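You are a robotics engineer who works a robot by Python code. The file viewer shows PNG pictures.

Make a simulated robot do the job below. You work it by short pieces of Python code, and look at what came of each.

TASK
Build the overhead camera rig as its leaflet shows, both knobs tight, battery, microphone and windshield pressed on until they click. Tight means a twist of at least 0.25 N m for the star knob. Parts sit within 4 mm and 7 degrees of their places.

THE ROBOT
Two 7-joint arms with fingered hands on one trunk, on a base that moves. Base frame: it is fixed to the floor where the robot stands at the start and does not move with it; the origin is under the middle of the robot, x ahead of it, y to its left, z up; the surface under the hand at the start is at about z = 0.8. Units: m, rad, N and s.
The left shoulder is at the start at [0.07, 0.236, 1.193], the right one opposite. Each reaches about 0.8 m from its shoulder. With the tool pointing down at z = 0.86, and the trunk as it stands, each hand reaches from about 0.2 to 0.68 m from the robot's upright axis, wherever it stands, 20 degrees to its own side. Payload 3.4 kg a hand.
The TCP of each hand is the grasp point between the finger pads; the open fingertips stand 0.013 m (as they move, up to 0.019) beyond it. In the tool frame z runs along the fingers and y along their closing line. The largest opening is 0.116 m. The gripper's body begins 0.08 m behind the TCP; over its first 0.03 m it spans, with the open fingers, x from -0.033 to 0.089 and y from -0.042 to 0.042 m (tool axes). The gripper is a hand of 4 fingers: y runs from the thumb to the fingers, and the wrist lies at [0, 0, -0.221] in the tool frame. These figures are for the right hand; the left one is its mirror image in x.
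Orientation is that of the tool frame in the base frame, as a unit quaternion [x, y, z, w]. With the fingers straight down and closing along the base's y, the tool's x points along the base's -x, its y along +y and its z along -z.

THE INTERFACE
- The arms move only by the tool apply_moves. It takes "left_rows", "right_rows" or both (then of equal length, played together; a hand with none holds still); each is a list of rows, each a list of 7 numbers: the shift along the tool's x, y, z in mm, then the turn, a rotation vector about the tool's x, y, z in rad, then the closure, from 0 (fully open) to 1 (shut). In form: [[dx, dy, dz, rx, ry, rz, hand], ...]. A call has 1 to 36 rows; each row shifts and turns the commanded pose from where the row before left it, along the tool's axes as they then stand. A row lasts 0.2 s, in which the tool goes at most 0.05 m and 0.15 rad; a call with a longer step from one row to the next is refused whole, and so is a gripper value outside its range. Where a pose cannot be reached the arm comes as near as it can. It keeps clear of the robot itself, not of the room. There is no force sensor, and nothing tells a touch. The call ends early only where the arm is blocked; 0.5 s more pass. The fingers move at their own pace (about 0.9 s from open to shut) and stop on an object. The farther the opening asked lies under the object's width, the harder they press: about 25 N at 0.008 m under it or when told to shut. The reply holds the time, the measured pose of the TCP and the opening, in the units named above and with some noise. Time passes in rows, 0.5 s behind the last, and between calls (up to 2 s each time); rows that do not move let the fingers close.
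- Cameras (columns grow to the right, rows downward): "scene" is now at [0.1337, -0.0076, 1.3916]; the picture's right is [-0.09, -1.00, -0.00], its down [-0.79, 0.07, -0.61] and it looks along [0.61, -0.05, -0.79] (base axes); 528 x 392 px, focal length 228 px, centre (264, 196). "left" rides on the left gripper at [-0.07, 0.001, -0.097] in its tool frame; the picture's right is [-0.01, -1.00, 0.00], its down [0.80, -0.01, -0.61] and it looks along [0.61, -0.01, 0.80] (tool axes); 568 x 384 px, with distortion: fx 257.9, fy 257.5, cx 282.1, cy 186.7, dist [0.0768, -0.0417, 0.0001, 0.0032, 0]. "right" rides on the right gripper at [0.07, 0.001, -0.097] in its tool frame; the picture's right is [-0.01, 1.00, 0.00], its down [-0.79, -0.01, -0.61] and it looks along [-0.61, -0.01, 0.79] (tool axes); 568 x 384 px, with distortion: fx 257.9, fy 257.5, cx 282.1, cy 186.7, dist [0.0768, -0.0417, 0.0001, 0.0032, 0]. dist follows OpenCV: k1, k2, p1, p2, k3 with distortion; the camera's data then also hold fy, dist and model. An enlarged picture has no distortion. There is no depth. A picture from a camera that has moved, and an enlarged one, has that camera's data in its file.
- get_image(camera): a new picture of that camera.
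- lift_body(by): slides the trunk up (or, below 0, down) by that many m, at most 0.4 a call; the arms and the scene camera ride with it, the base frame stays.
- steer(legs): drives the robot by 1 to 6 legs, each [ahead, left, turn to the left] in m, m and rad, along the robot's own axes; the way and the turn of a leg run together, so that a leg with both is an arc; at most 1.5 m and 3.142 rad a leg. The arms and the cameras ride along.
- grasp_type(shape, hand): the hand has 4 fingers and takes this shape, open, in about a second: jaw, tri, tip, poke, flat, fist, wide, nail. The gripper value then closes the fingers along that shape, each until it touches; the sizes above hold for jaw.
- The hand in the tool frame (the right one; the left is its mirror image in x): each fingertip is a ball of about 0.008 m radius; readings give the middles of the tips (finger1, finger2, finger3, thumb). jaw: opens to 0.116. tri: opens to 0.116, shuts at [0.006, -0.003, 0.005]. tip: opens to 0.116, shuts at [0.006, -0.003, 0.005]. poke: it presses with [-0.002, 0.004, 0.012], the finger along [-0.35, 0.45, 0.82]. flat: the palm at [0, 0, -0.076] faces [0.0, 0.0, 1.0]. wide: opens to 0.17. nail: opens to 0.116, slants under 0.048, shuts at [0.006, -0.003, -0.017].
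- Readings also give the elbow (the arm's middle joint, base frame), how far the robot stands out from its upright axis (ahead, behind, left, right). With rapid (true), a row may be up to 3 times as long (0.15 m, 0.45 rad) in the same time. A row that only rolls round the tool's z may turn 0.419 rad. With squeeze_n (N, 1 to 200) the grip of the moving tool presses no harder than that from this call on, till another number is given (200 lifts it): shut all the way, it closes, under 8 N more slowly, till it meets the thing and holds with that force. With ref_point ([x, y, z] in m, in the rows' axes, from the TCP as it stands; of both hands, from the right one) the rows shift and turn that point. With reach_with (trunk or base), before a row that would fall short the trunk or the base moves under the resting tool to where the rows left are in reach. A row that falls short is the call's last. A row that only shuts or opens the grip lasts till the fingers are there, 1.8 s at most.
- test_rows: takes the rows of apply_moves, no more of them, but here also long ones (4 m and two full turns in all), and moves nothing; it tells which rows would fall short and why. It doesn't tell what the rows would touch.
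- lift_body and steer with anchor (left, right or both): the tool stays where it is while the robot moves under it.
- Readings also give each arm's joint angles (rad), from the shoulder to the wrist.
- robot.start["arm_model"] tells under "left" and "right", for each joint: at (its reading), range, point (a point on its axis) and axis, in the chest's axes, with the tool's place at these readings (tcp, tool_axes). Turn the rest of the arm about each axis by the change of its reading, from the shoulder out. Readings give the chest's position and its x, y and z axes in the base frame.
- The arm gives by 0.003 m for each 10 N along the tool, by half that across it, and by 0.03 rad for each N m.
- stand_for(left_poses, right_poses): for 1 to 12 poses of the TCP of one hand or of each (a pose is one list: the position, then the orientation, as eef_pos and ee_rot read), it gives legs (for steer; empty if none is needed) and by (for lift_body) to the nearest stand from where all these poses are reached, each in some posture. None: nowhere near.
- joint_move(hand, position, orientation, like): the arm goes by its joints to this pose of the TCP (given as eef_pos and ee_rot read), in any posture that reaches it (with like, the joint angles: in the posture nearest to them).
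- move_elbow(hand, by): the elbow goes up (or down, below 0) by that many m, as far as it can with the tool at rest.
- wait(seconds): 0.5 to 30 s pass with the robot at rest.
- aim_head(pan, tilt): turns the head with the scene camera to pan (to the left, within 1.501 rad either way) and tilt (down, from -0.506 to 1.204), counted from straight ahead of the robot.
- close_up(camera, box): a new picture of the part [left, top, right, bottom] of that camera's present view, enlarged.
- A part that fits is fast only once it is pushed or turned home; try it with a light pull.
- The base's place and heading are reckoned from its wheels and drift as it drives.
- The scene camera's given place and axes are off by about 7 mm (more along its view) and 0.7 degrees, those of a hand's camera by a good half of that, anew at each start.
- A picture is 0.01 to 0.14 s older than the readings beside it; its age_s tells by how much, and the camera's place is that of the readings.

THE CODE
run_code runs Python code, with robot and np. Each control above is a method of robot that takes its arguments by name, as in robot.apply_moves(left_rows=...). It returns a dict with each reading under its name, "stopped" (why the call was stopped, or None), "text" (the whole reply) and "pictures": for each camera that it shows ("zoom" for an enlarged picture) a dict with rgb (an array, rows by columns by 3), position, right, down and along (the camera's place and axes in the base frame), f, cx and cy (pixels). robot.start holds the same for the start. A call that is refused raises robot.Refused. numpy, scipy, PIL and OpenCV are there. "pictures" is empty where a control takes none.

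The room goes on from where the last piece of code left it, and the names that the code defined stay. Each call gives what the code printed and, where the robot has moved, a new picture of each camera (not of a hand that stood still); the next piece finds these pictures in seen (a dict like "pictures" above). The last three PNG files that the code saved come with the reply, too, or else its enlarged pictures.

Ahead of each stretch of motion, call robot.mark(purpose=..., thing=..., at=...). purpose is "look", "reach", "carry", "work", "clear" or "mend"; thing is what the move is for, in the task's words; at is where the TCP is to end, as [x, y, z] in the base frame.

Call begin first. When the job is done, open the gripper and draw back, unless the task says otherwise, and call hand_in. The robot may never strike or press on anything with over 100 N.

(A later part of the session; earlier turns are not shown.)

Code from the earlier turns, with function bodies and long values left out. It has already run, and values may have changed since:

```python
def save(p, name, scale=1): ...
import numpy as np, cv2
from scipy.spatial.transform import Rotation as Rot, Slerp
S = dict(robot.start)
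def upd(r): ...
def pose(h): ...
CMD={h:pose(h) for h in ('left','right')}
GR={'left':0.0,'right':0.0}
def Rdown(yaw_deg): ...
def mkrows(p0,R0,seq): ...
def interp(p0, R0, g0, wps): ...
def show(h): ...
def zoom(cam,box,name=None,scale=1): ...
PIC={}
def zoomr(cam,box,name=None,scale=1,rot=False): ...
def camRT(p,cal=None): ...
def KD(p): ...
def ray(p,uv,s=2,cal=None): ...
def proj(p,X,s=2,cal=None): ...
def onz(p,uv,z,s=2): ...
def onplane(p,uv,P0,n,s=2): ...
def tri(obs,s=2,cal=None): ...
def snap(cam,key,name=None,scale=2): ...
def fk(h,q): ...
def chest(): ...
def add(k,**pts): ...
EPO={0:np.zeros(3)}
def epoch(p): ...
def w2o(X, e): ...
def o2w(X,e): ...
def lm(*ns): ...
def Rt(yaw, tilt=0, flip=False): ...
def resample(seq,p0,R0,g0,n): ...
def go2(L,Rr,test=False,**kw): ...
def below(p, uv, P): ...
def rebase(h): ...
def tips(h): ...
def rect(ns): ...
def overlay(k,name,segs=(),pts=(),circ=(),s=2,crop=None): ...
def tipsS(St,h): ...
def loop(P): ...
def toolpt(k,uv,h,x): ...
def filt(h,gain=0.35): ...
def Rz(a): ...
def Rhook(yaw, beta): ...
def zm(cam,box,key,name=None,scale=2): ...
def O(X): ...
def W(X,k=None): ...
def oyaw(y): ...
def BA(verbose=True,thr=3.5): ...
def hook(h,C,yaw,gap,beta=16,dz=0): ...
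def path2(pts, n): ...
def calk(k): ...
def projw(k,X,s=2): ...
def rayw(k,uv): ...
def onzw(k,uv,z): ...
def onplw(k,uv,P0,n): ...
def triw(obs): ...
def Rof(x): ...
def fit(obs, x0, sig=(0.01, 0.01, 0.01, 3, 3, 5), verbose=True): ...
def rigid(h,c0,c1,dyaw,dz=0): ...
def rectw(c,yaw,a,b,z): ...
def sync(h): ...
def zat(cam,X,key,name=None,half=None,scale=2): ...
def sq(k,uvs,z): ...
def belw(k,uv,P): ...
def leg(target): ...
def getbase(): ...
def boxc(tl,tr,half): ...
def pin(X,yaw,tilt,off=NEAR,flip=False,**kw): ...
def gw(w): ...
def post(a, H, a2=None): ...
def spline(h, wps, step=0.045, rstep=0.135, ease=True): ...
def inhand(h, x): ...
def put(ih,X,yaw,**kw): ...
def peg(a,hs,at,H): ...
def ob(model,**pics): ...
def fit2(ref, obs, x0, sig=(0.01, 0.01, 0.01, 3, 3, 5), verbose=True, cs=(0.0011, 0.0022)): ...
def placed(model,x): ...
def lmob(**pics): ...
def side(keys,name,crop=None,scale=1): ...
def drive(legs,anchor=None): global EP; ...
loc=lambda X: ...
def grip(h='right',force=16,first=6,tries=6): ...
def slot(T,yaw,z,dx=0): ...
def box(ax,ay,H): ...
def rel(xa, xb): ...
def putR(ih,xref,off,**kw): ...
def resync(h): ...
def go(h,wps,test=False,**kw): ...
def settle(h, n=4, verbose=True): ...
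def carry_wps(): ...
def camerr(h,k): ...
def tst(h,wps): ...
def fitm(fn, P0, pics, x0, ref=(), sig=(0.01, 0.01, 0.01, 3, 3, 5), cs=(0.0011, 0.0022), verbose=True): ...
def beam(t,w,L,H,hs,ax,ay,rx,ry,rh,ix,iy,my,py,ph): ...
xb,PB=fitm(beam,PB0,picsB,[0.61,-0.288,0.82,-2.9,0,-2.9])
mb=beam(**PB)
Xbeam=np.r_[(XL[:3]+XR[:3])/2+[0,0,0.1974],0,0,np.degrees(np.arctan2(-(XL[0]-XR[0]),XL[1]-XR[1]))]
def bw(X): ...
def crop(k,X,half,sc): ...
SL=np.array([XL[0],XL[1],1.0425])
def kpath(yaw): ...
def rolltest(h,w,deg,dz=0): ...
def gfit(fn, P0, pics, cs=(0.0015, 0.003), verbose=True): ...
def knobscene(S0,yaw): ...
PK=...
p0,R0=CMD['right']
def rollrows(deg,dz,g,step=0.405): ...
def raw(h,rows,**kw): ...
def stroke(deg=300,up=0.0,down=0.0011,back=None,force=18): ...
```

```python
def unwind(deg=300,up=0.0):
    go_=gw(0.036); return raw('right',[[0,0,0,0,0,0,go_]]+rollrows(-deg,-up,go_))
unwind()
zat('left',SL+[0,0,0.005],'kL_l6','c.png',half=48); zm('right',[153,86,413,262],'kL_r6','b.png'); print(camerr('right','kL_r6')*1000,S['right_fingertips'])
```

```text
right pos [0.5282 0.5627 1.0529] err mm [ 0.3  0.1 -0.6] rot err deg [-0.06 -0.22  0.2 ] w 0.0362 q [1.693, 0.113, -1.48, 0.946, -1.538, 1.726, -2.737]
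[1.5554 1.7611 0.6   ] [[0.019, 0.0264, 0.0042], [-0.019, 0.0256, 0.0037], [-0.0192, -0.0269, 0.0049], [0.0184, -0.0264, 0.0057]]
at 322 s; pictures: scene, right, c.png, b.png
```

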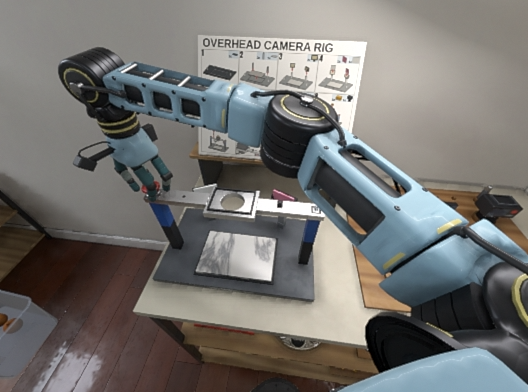

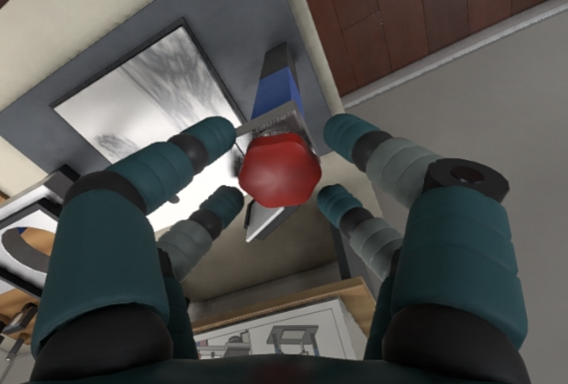

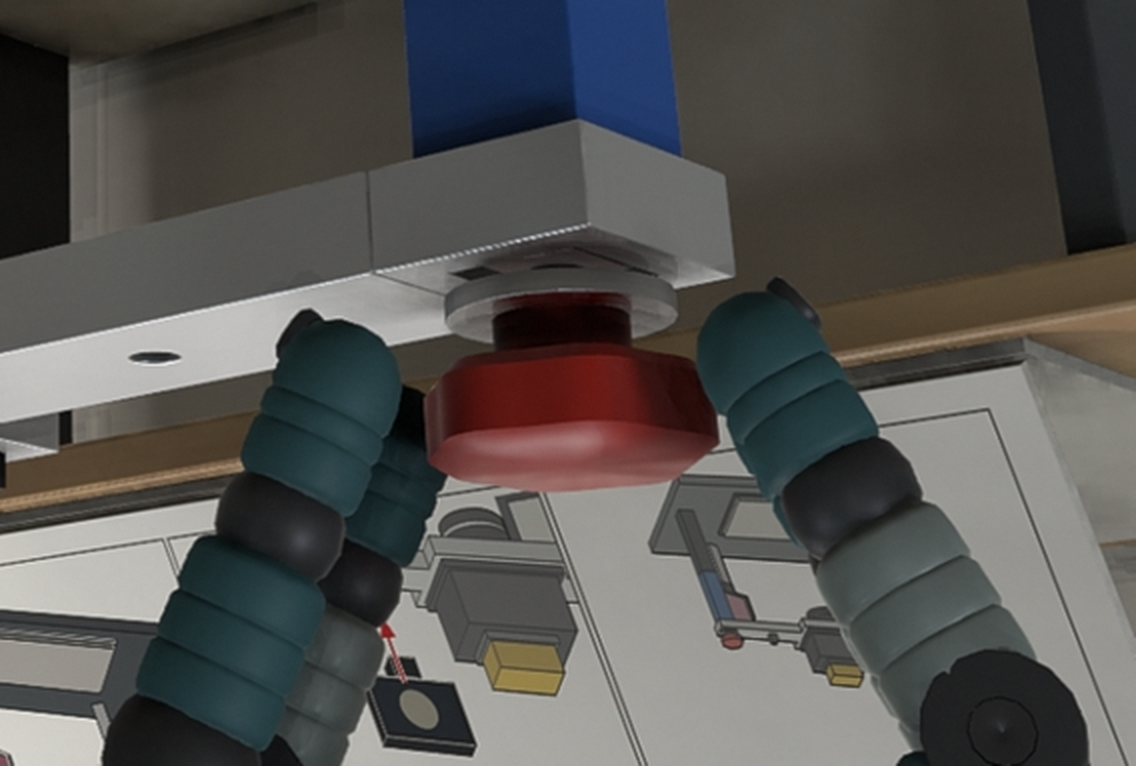

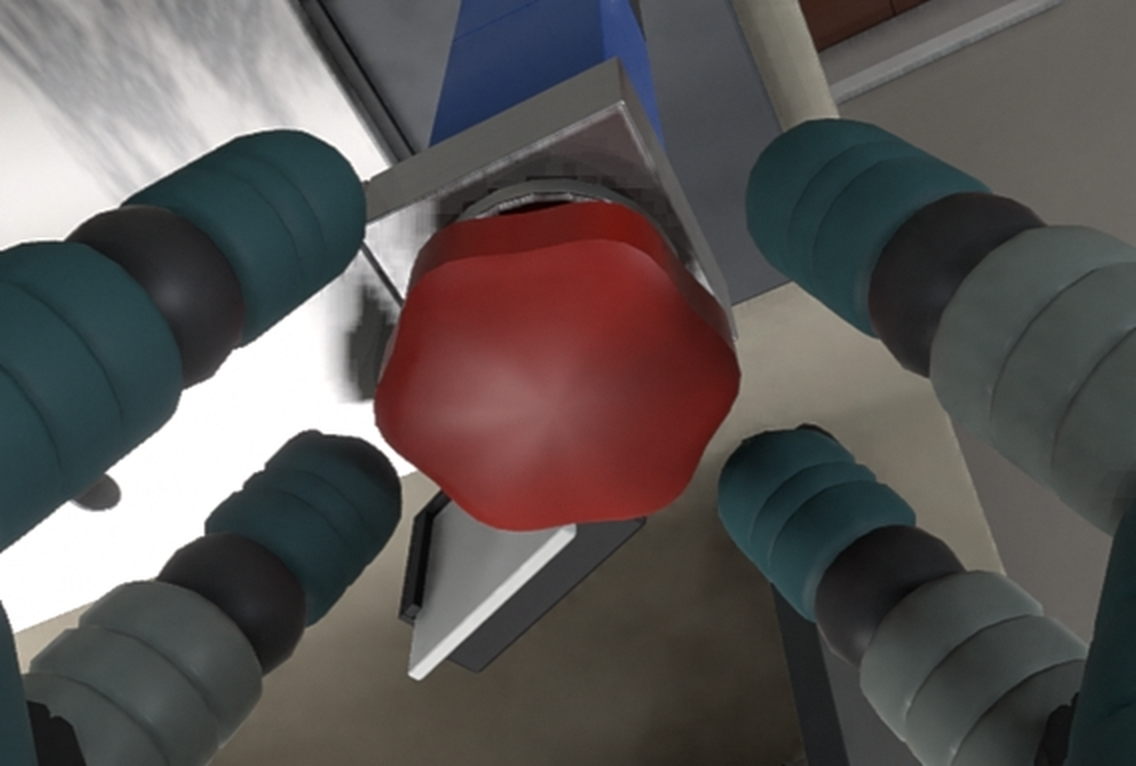

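```python
MOUNT=np.array([[-0.01,1,0],[-0.79,-0.01,-0.61],[-0.61,-0.01,0.79]]).T; U_,_,V_=np.linalg.svd(MOUNT); MOUNT=U_@V_
def camtool(k):
    p=PIC[k]; Rm=np.array([p['right'],p['down'],p['along']],float).T; U,_,Vt=np.linalg.svd(Rm); R=(U@Vt)@MOUNT.T
    return np.array(p['position'])-R@[0.07,0.001,-0.097],R
def intool(k,uv,z):
    p,R=camtool(k); c,d=rayw(k,uv); E=EPO[epoch(PIC[k])]; c2=w2o(c,E)[0]; d2=w2o(c+d,E)[0]-c2; c3=R.T@(c2-p); d3=R.T@d2; return c3+d3*(z-c3[2])/d3[2]
def knobpos(k,pts,z=-0.002):
    for it in range(3):
        V=np.array([intool(k,uv,z) for uv in pts]); c=V.mean(0); r=np.linalg.norm(V-c,axis=1).mean(); z=-0.097+(z+0.097)*0.019/r
    a=np.arctan2(V[:,1]-c[1],V[:,0]-c[0]); ph=np.degrees(np.angle(np.exp(6j*(a-np.pi/2)).sum()))/6
    print(k,'centre mm',(c*1000).round(1),'phase',round(ph,1)); return c,ph
knobpos('k1_r3',[(360,411),(733,411)]); knobpos('kL_r',[(385,457),(758,457)]); knobpos('kL_r3',[(382,368),(754,368)]); knobpos('kL_r4',[(385,386),(758,388)]); knobpos('kL_r5',[(374,403),(745,392)])
knobpos('kL_r6',[(375,409),(741,370),(432,272),(668,510),(628,243),(500,526)])
for z in (-0.002,): 
    for k,a,b in (('kL_r3',(382,368),(754,368)),('kL_r5',(374,403),(745,392)),('kL_r6',(375,409),(741,370))): print(k,((intool(k,a,z)+intool(k,b,z))/2*1000).round(1))
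```

```text
k1_r3 centre mm [-0.7 -1.2 -1.5] phase 1.2
kL_r centre mm [-1.1 -0.8 -1.5] phase 1.2
kL_r3 centre mm [-0.9 -0.7 -1.2] phase 1.2
kL_r4 centre mm [-0.9 -0.8 -1.6] phase 1.5
kL_r5 centre mm [-2.3 -1.3 -1.1] phase -0.9
kL_r6 centre mm [-1.4 -0.1 -0.9] phase -7.5
kL_r3 [-0.4 -0.7 -2. ]
kL_r5 [-1.6 -1.2 -2. ]
kL_r6 [ 0.2 -0.2 -2. ]
at 322 s; pictures: none, as the robot has not moved
```

```python
def turn(deg=300,down=0.00104,force=11,pre=None,wait=2):
    rows=([list(map(float,pre))+[GR['right']]] if pre is not None else [])+[[0,0,0,0,0,0,1.0]]*(1+wait)+rollrows(deg,down,1.0)
    return raw('right',rows,squeeze_n=force)
turn(308.5,pre=[0,0.3,0,0,0,np.radians(-8.5)])
zat('left',SL+[0,0,0.005],'kL_l7','c.png',half=48); zm('right',[153,86,413,262],'kL_r7','b.png'); print(camerr('right','kL_r7')*1000,S['right_fingertips'])
```

```text
right pos [0.5284 0.5619 1.052 ] err mm [ 0.4 -1.  -0.5] rot err deg [-0.14  0.08  0.34] w 0.0155 q [1.716, 0.113, -1.532, 0.942, -1.487, 1.702, 2.496]
[ 0.6031  0.2953 -0.66  ] [[0.0186, 0.0148, 0.0036], [-0.0198, 0.0161, 0.0039], [-0.0189, -0.0139, 0.004], [0.0191, -0.0127, 0.0048]]
at 326 s; pictures: scene, right, c.png, b.png
```

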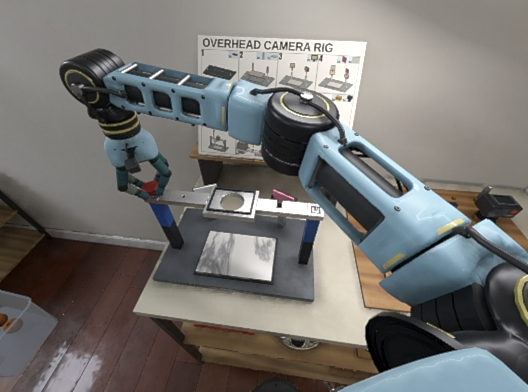

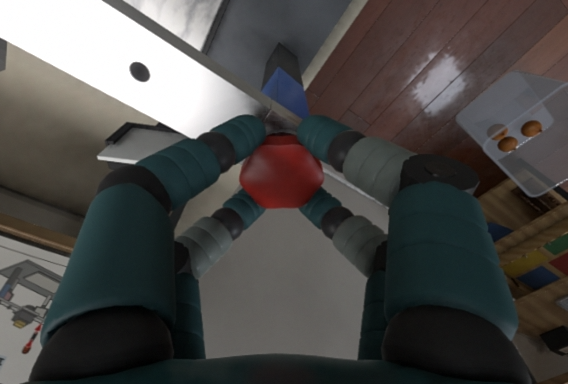

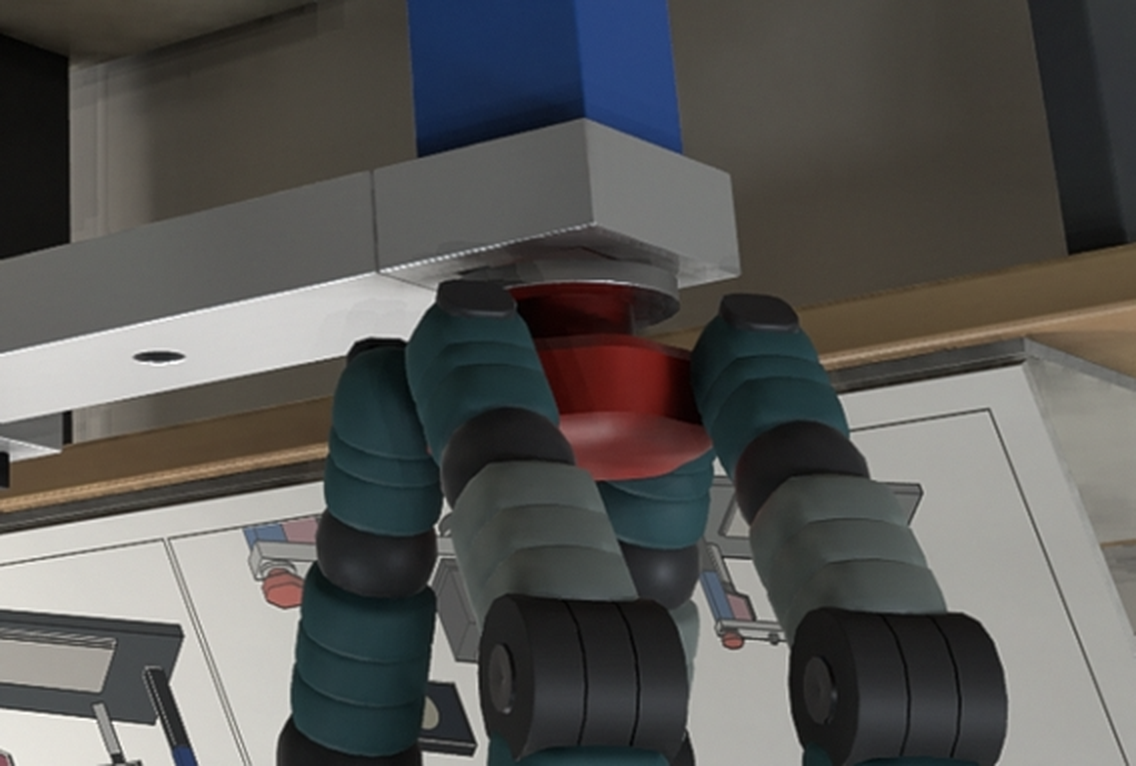

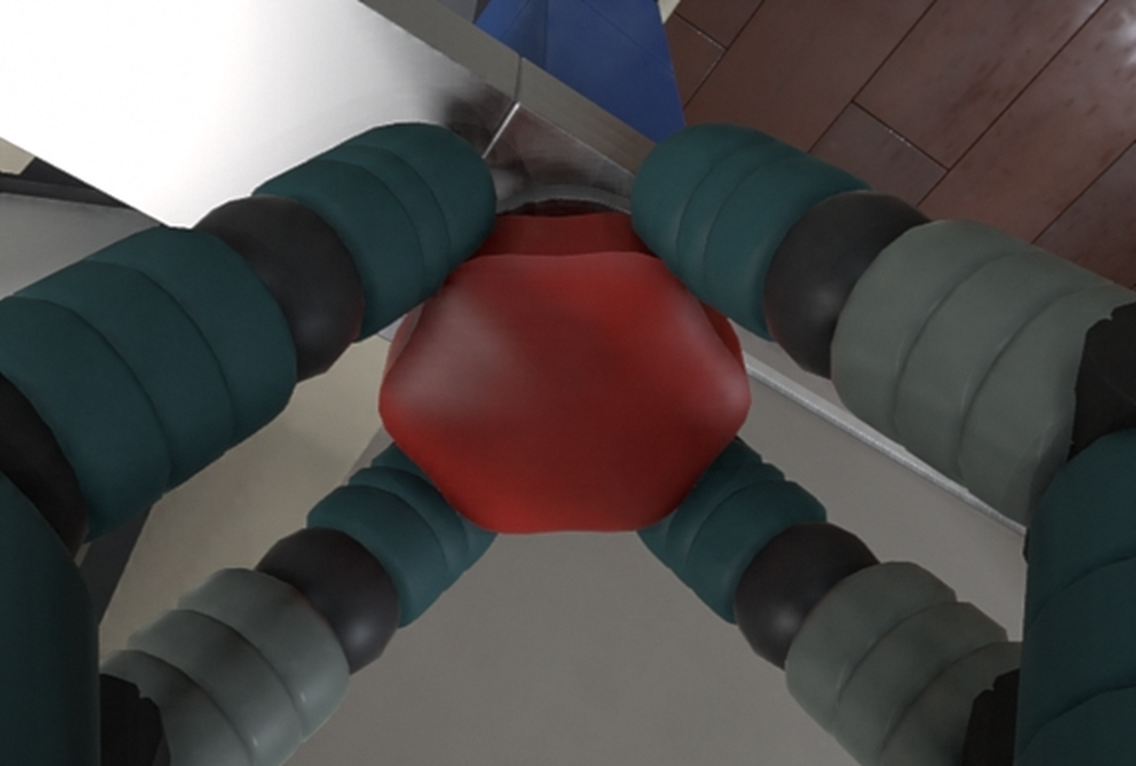

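```python
PK2=dict(PK); PK2.update(kx=(0,.0005),ky=(0,.0005),kz=(-.009,.005),ta=(0,.7),tb=(0,.7),sz=(-.001,.0001),H=(.0205,.0003),Rw=(.0148,.0001),Rh=(.0088,.0002))
P=gfit(knobscene(SL,330),PK2,dict(kL_l6=dict(eLFb=(579,119),eLF=(589,224),eLBb=(725,174),eLB=(735,275),sLFb=(367,171),sLF=(373,272),mic=(155,358),wash=[(560,268),(490,275),(630,271),(470,332),(655,334)][:3],washc=[(445,305),(678,300)],hub=[(493,330),(632,330)])))
print('gap before stroke 3',(SL[2]+P['sz']+P['kz']-Xbeam[2]-PB['t'])*1000)
stroke(force=11,down=0.00104)
zat('left',SL+[0,0,0.005],'kL_l8','c.png',half=48); zm('right',[153,86,413,262],'kL_r8','b.png'); print(camerr('right','kL_r8')*1000,S['right_fingertips'])
```

```text
{'kx': (0.0, 0.5), 'ky': (0.2, 0.4), 'kz': (-16.4, 0.3), 'ta': (0.5, 0.61), 'tb': (0.18, 0.65), 'kyaw': (-0.03, 3.0), 'sx': (0.0, 0.6), 'sy': (0.3, 0.5), 'sz': (-1.0, 0.1), 'H': (20.5, 0.3), 'Rw': (14.8, 0.1), 'Rh': (8.8, 0.1), 'Rs': (4.0, 0.3)}
  rms 2.4 big [(('kL_l6', 'wash'), [-7.0]), (('kL_l6', 'wash'), [4.0])]
gap before stroke 3 -3.4050341132338646
right pos [0.529  0.5626 1.05  ] err mm [ 1.  -0.3 -1.4] rot err deg [-0.3  -0.2  -0.02] w 0.0169 q [1.712, 0.113, -1.529, 0.944, -1.496, 1.702, 2.501]
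[ 0.3031  1.4953 -0.82  ] [[0.0186, 0.0148, 0.0036], [-0.0198, 0.0161, 0.0039], [-0.0193, -0.0143, 0.004], [0.0191, -0.014, 0.0044]]
at 335 s; pictures: scene, c.png, b.png
```

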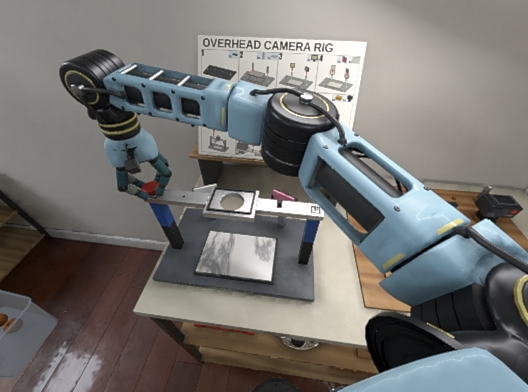

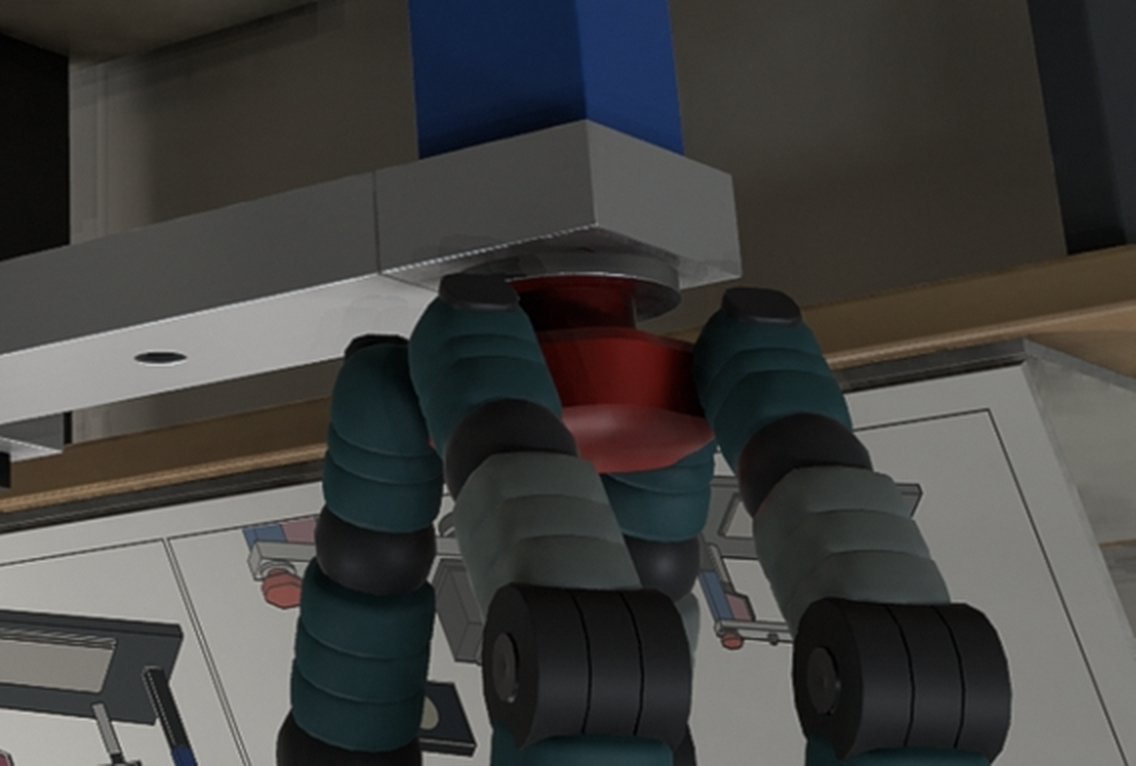

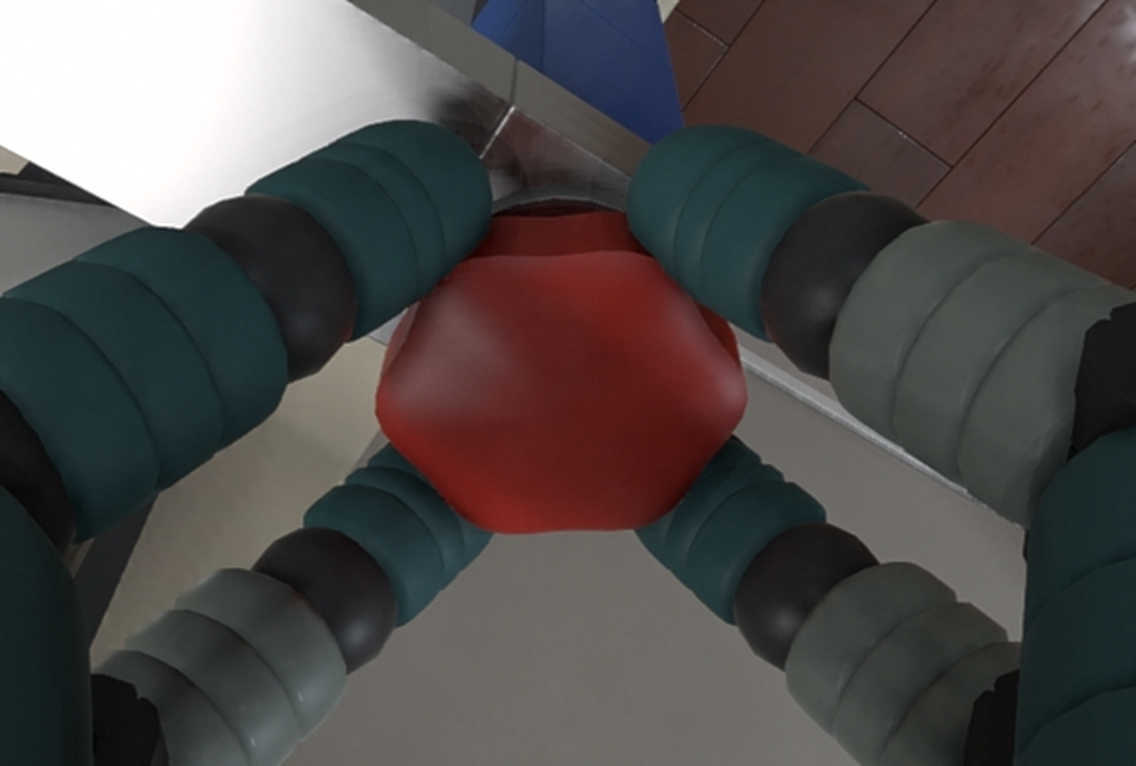

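```python
def washgap(k,S0,u,v,dv=0):
    c=S0.copy(); c[2]=Xbeam[2]+PB['t']; th=np.linspace(0,2*np.pi,361); out=[]
    for g in (0,0.005):
        q=projw(k,c+[0,0,g]+0.0148*np.c_[np.cos(th),np.sin(th),0*th]); out.append(q[:,1].min()+dv)
    return 5*(v-out[0])/(out[1]-out[0])
B=placed(mb,Xbeam)
for k,vc,v in (('kL_l',224,411),('kL_l3',224,283),('kL_l4',223,276),('kL_l6',224,268),('kL_l7',223,259),('kL_l8',224,251)):
    dv=vc-projw(k,B['eLF'])[0][1]; print(k,round(dv,1),round(washgap(k,SL,0,v,dv),2))
zat('left',SL+[0,0,-0.012],'kL_l8z','c.png',half=22)
```

```text
kL_l 35.3 21.78
kL_l3 35.9 5.21
kL_l4 35.2 4.43
kL_l6 36.0 3.26
kL_l7 34.9 2.23
kL_l8 35.1 1.07
at 335 s; pictures: c.png
```

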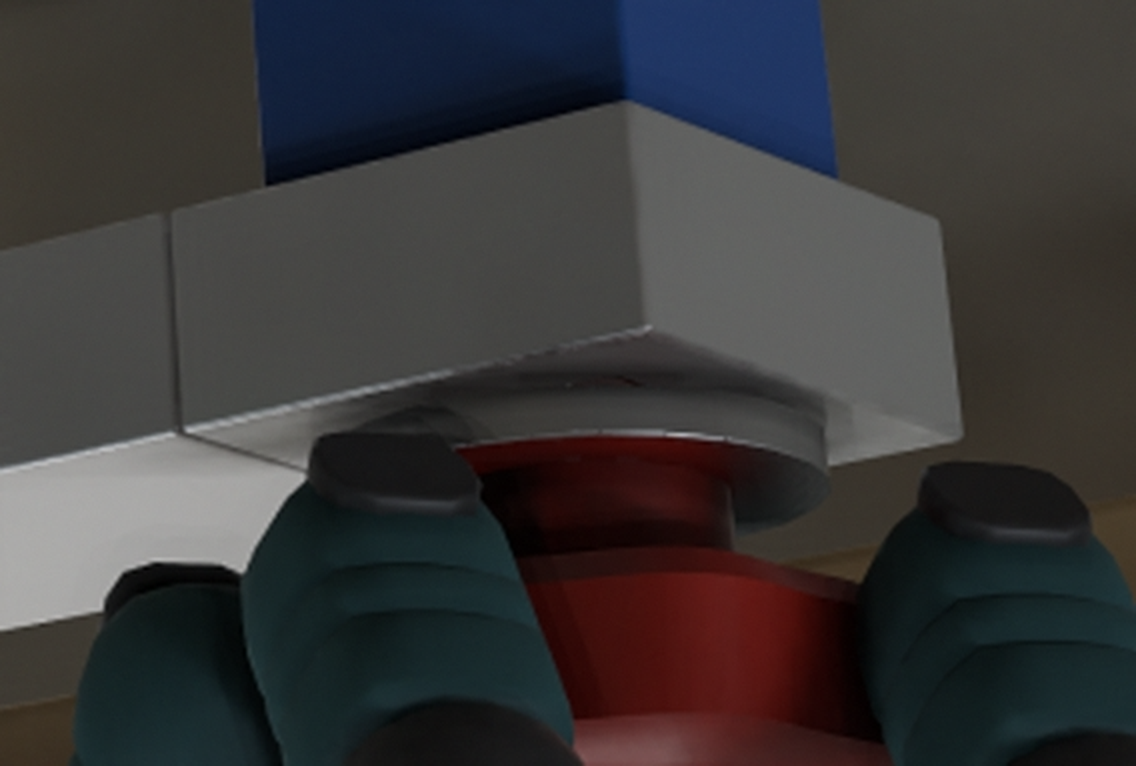

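```python
go_=gw(0.036)
raw('right',[[0,0,0,0,0,0,go_]]+rollrows(-300,0,go_)+[[0,0,0,0,0,0,1.0]]*2+rollrows(170,0.0005,1.0),squeeze_n=12)
zat('left',SL+[0,0,-0.012],'kL_l9','c.png',half=22); zm('right',[153,86,413,262],'kL_r9','b.png'); print(camerr('right','kL_r9')*1000,S['right_fingertips'])
def camrot(k): p,R=camtool(k); return np.degrees(Rot.from_matrix(R@CMD['right'][1].T).as_rotvec()).round(2)
print(camrot('kL_r9'))
```

```text
right pos [0.5273 0.5637 1.0488] err mm [-0.7  0.8 -2.1] rot err deg [-0.25 -0.07 -0.07] w 0.0167 q [1.695, 0.115, -1.501, 0.948, -1.522, 1.714, 0.234]
[ 0.3941  1.3643 -1.92  ] [[0.0196, 0.0134, 0.0045], [-0.0198, 0.0161, 0.0039], [-0.0193, -0.0143, 0.004], [0.0191, -0.014, 0.0044]]
[-0.49 -0.33  0.22]
at 342 s; pictures: scene, right, c.png, b.png
```

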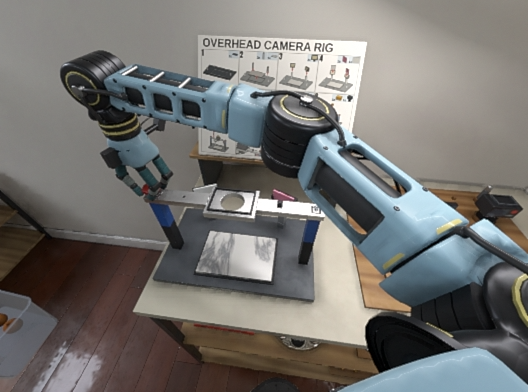

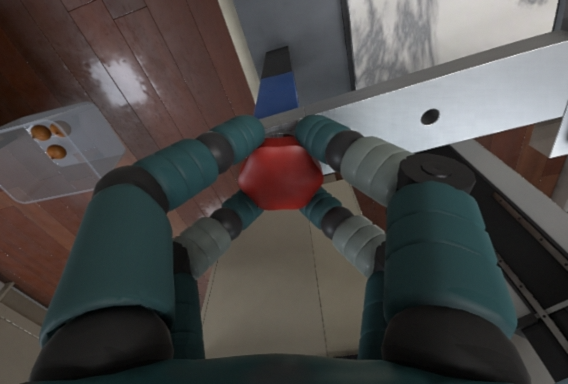

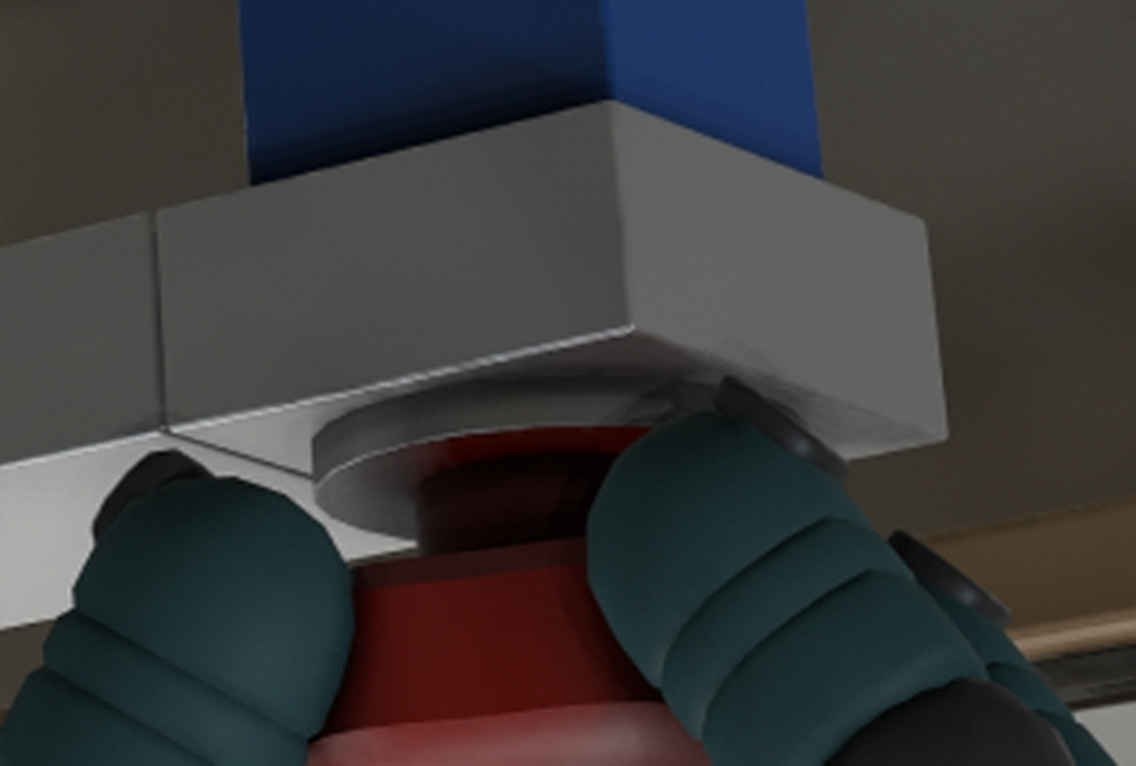

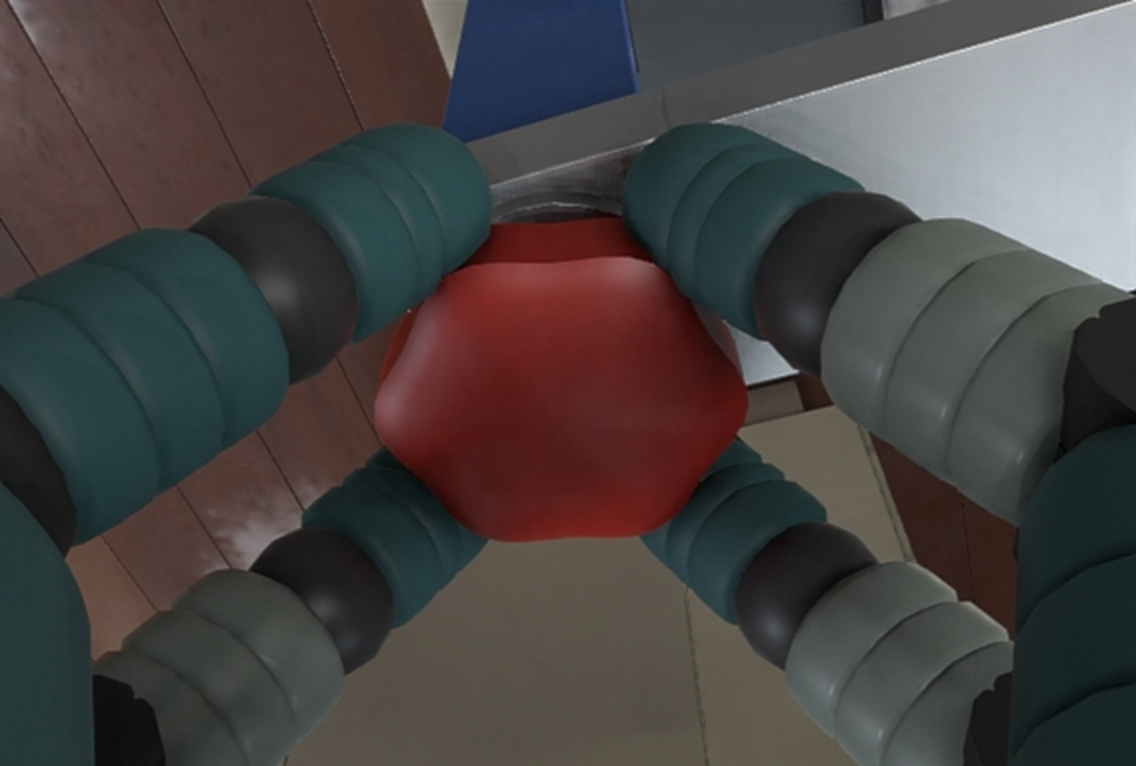

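```python
def step(deg,tag,S0,force=15,dz=0):
    raw('right',rollrows(deg,dz,1.0,step=0.27),squeeze_n=force)
    zat('left',S0+[0,0,-0.012],'l'+tag,'c.png',half=22); zm('right',[153,86,413,262],'r'+tag,'b.png'); print(camerr('right','r'+tag)*1000,camrot('r'+tag),S['right_fingertips'])
step(45,'k10',SL)
```

```text
right pos [0.527  0.5641 1.0486] err mm [-1.   1.2 -2.3] rot err deg [-0.19  0.12  0.23] w 0.0164 q [1.698, 0.113, -1.508, 0.944, -1.515, 1.709, 1.012]
[ 1.2753  1.6371 -1.72  ] [-0.42 -0.11  0.49] [[0.0196, 0.0134, 0.0045], [-0.0188, 0.0157, 0.0043], [-0.0197, -0.0138, 0.0052], [0.0191, -0.014, 0.0044]]
at 343 s; pictures: scene, right, c.png, b.png
```

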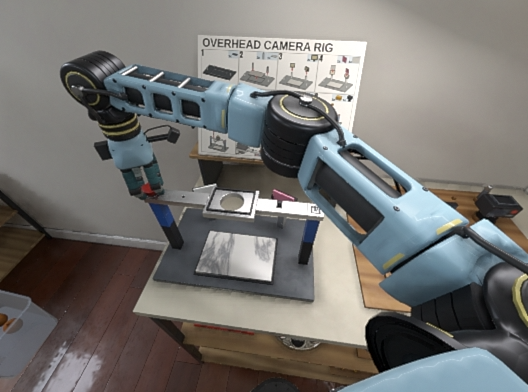

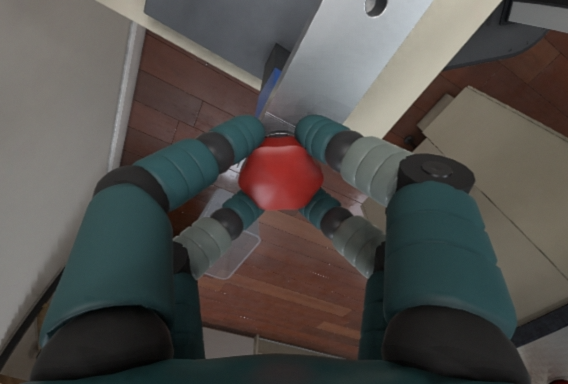

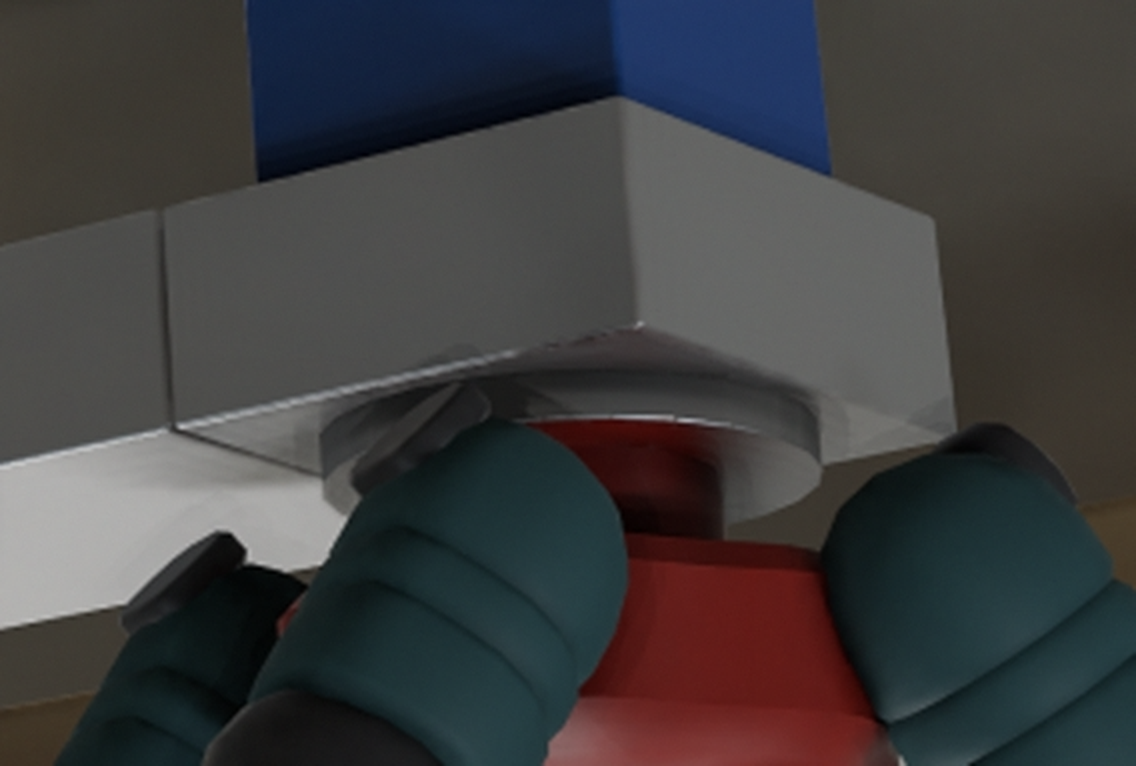

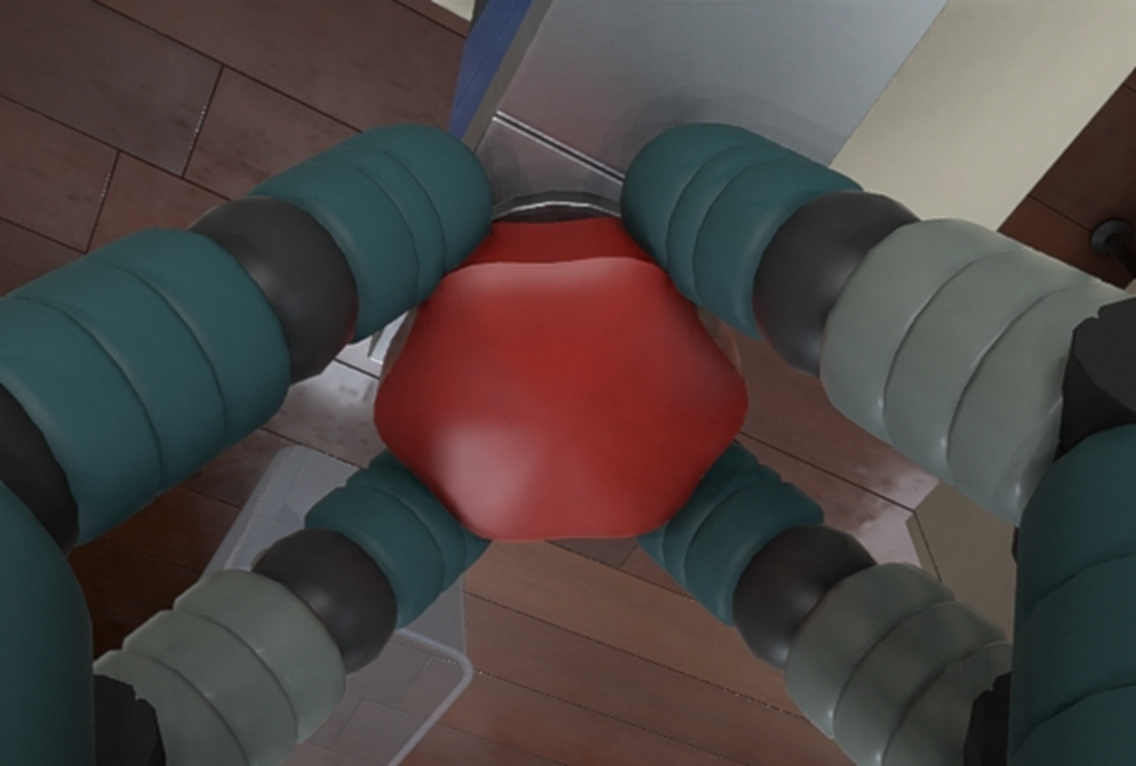

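```python
step(45,'k11',SL)
```

```text
right pos [0.5273 0.5638 1.0486] err mm [-0.7  0.9 -2.3] rot err deg [-0.28 -0.2   0.12] w 0.0163 q [1.703, 0.115, -1.517, 0.949, -1.508, 1.703, 1.803]
[ 1.3415  2.504  -1.72  ] [-0.49  0.09  0.21] [[0.0196, 0.0134, 0.0045], [-0.0188, 0.0157, 0.0043], [-0.0197, -0.0138, 0.0052], [0.0191, -0.014, 0.0044]]
at 345 s; pictures: scene, right, c.png, b.png
```

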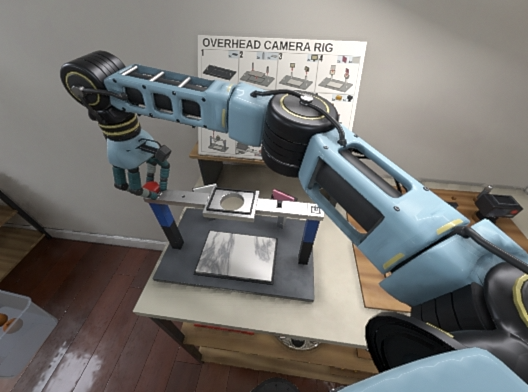

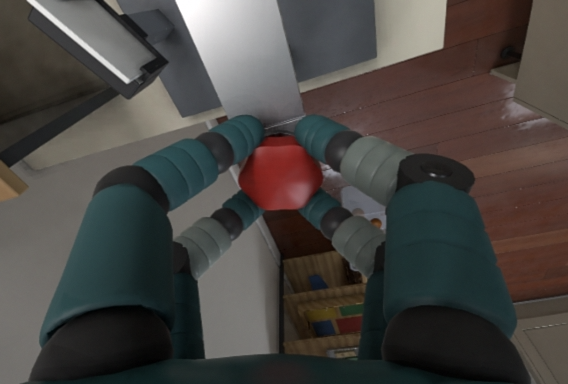

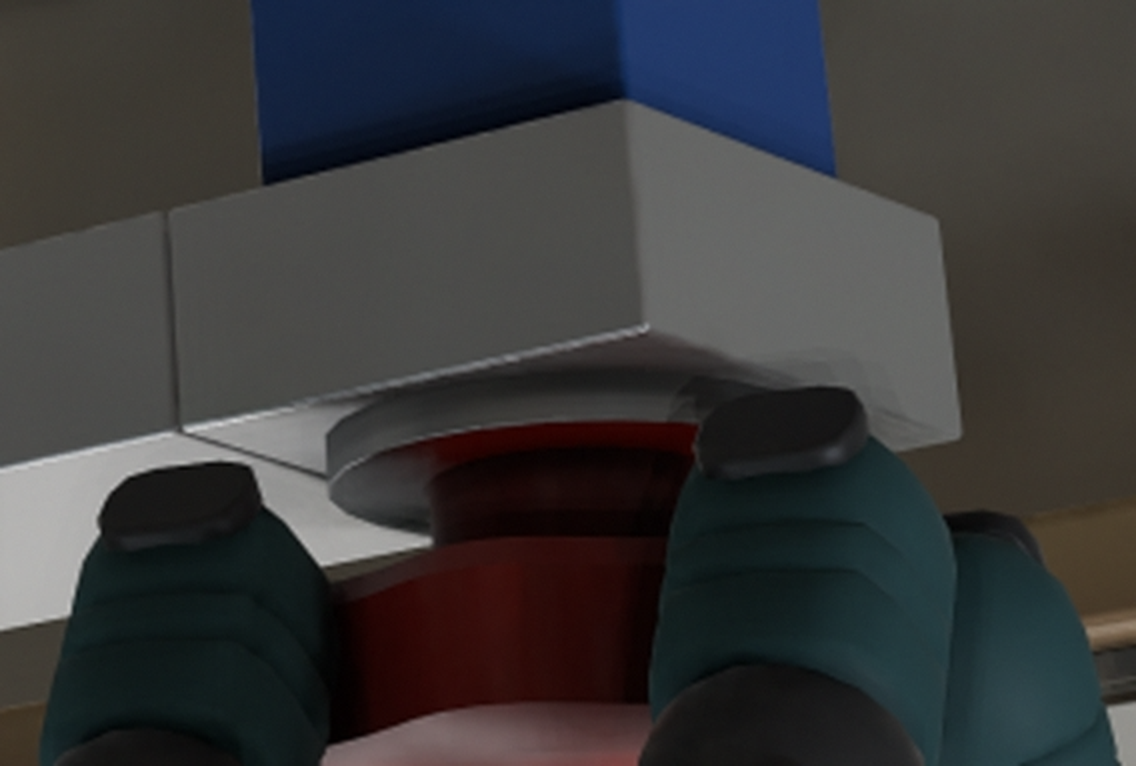

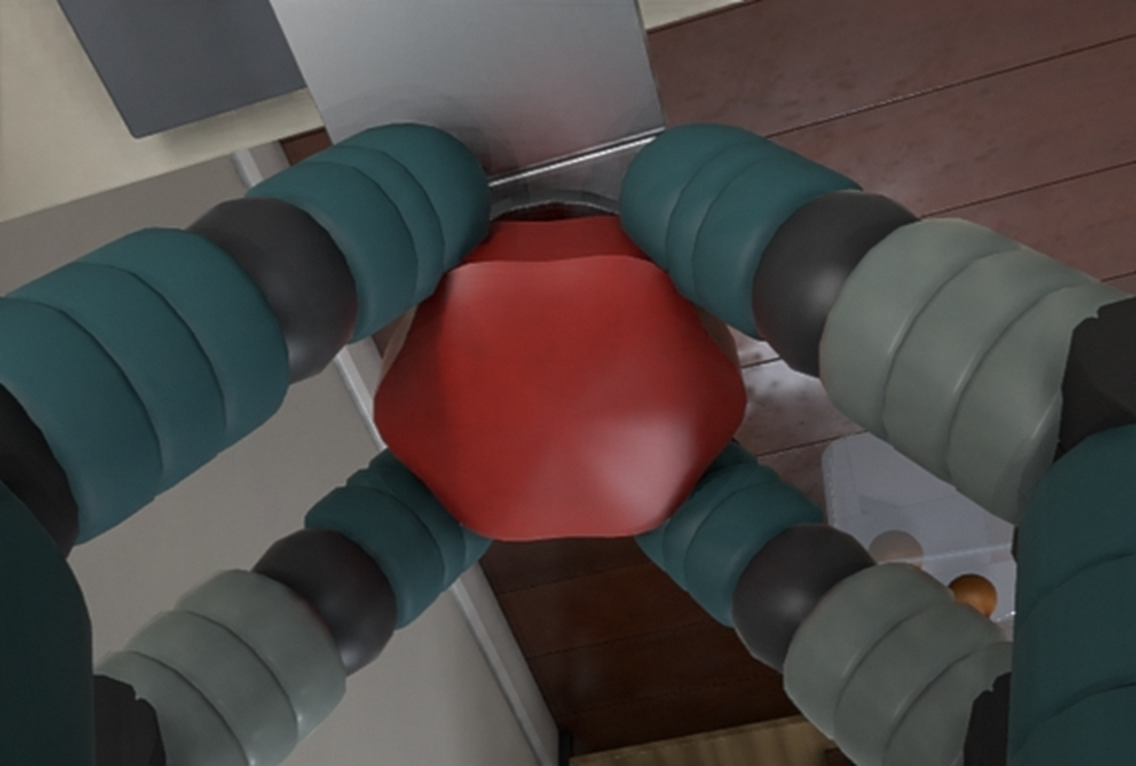

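```python
step(50,'k12',SL)
```

```text
right pos [0.5273 0.5637 1.0486] err mm [-0.7  0.8 -2.3] rot err deg [-0.11 -0.02  0.95] w 0.0157 q [1.709, 0.12, -1.527, 0.955, -1.496, 1.696, 2.663]
[-0.3618 -0.3652 -1.32  ] [-0.06  0.24  1.08] [[0.019, 0.0125, 0.0036], [-0.018, 0.0163, 0.0038], [-0.0185, -0.0144, 0.0041], [0.0201, -0.0123, 0.0026]]
at 346 s; pictures: scene, right, c.png, b.png
```

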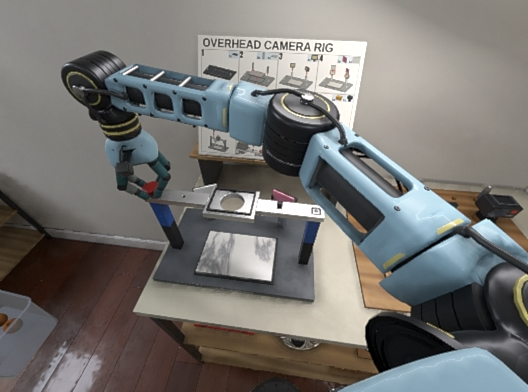

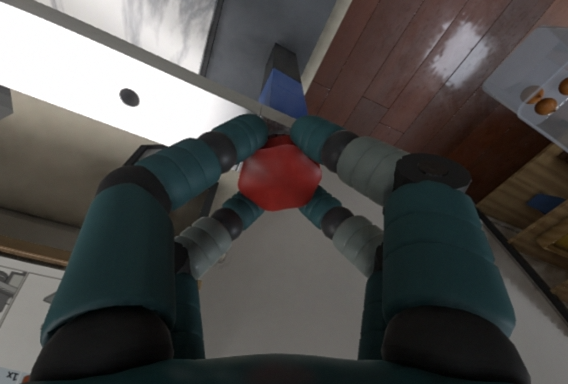

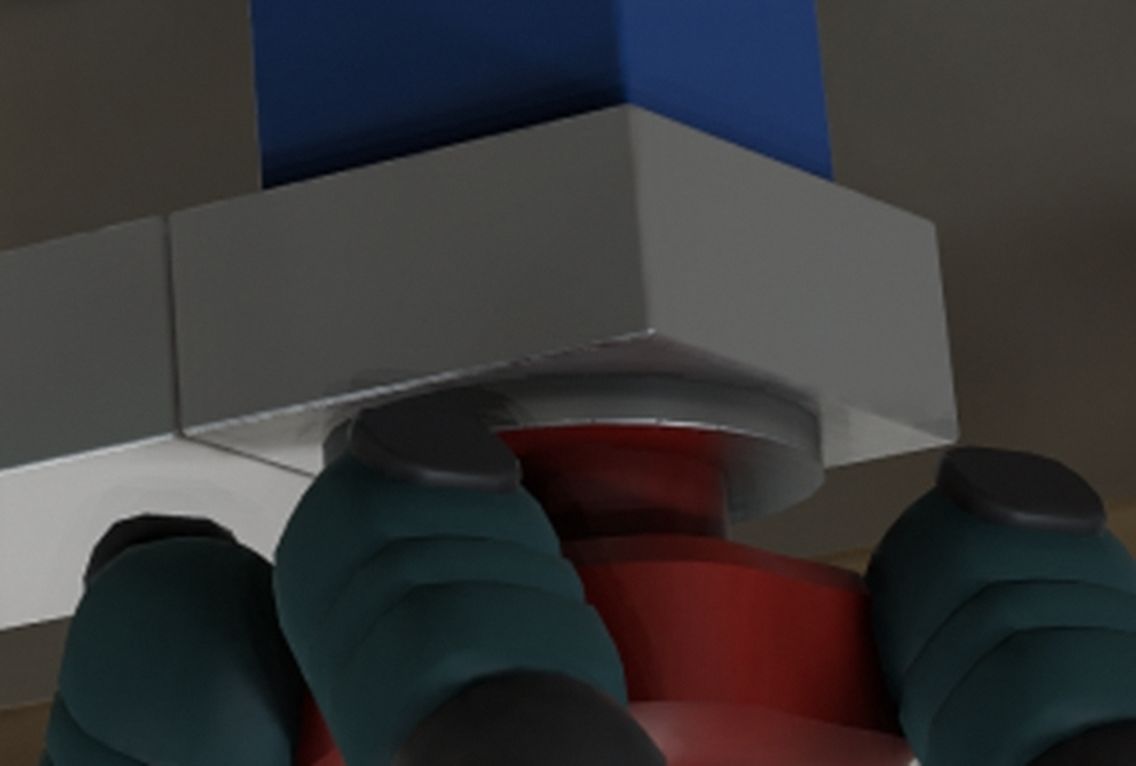

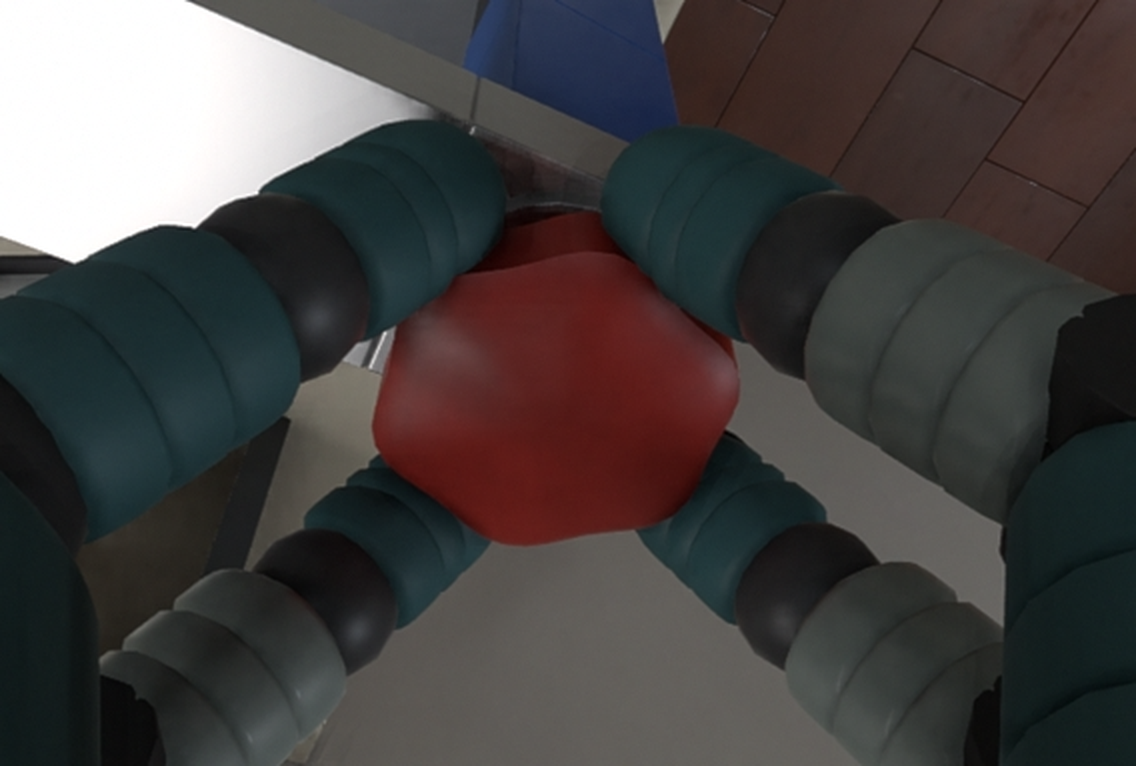

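```python
knobpos('rk11',[(374,413),(747,398)]); knobpos('rk12',[(373,432),(739,380)])
step(7,'k13',SL,force=17)
```

```text
rk11 centre mm [-1.6  0.1 -2.3] phase -1.7
rk12 centre mm [-2.  -0.6 -1.9] phase -8.8
right pos [0.5272 0.5637 1.0486] err mm [-0.8  0.8 -2.3] rot err deg [-0.11 -0.01  1.11] w 0.0162 q [1.71, 0.12, -1.529, 0.958, -1.494, 1.696, 2.784]
[ 0.9016 -1.1078 -2.82  ] [-0.29  0.28  1.11] [[0.019, 0.0125, 0.0036], [-0.0188, 0.0147, 0.0037], [-0.0194, -0.0139, 0.0042], [0.0199, -0.0111, 0.003]]
at 347 s; pictures: scene, right, c.png, b.png
```

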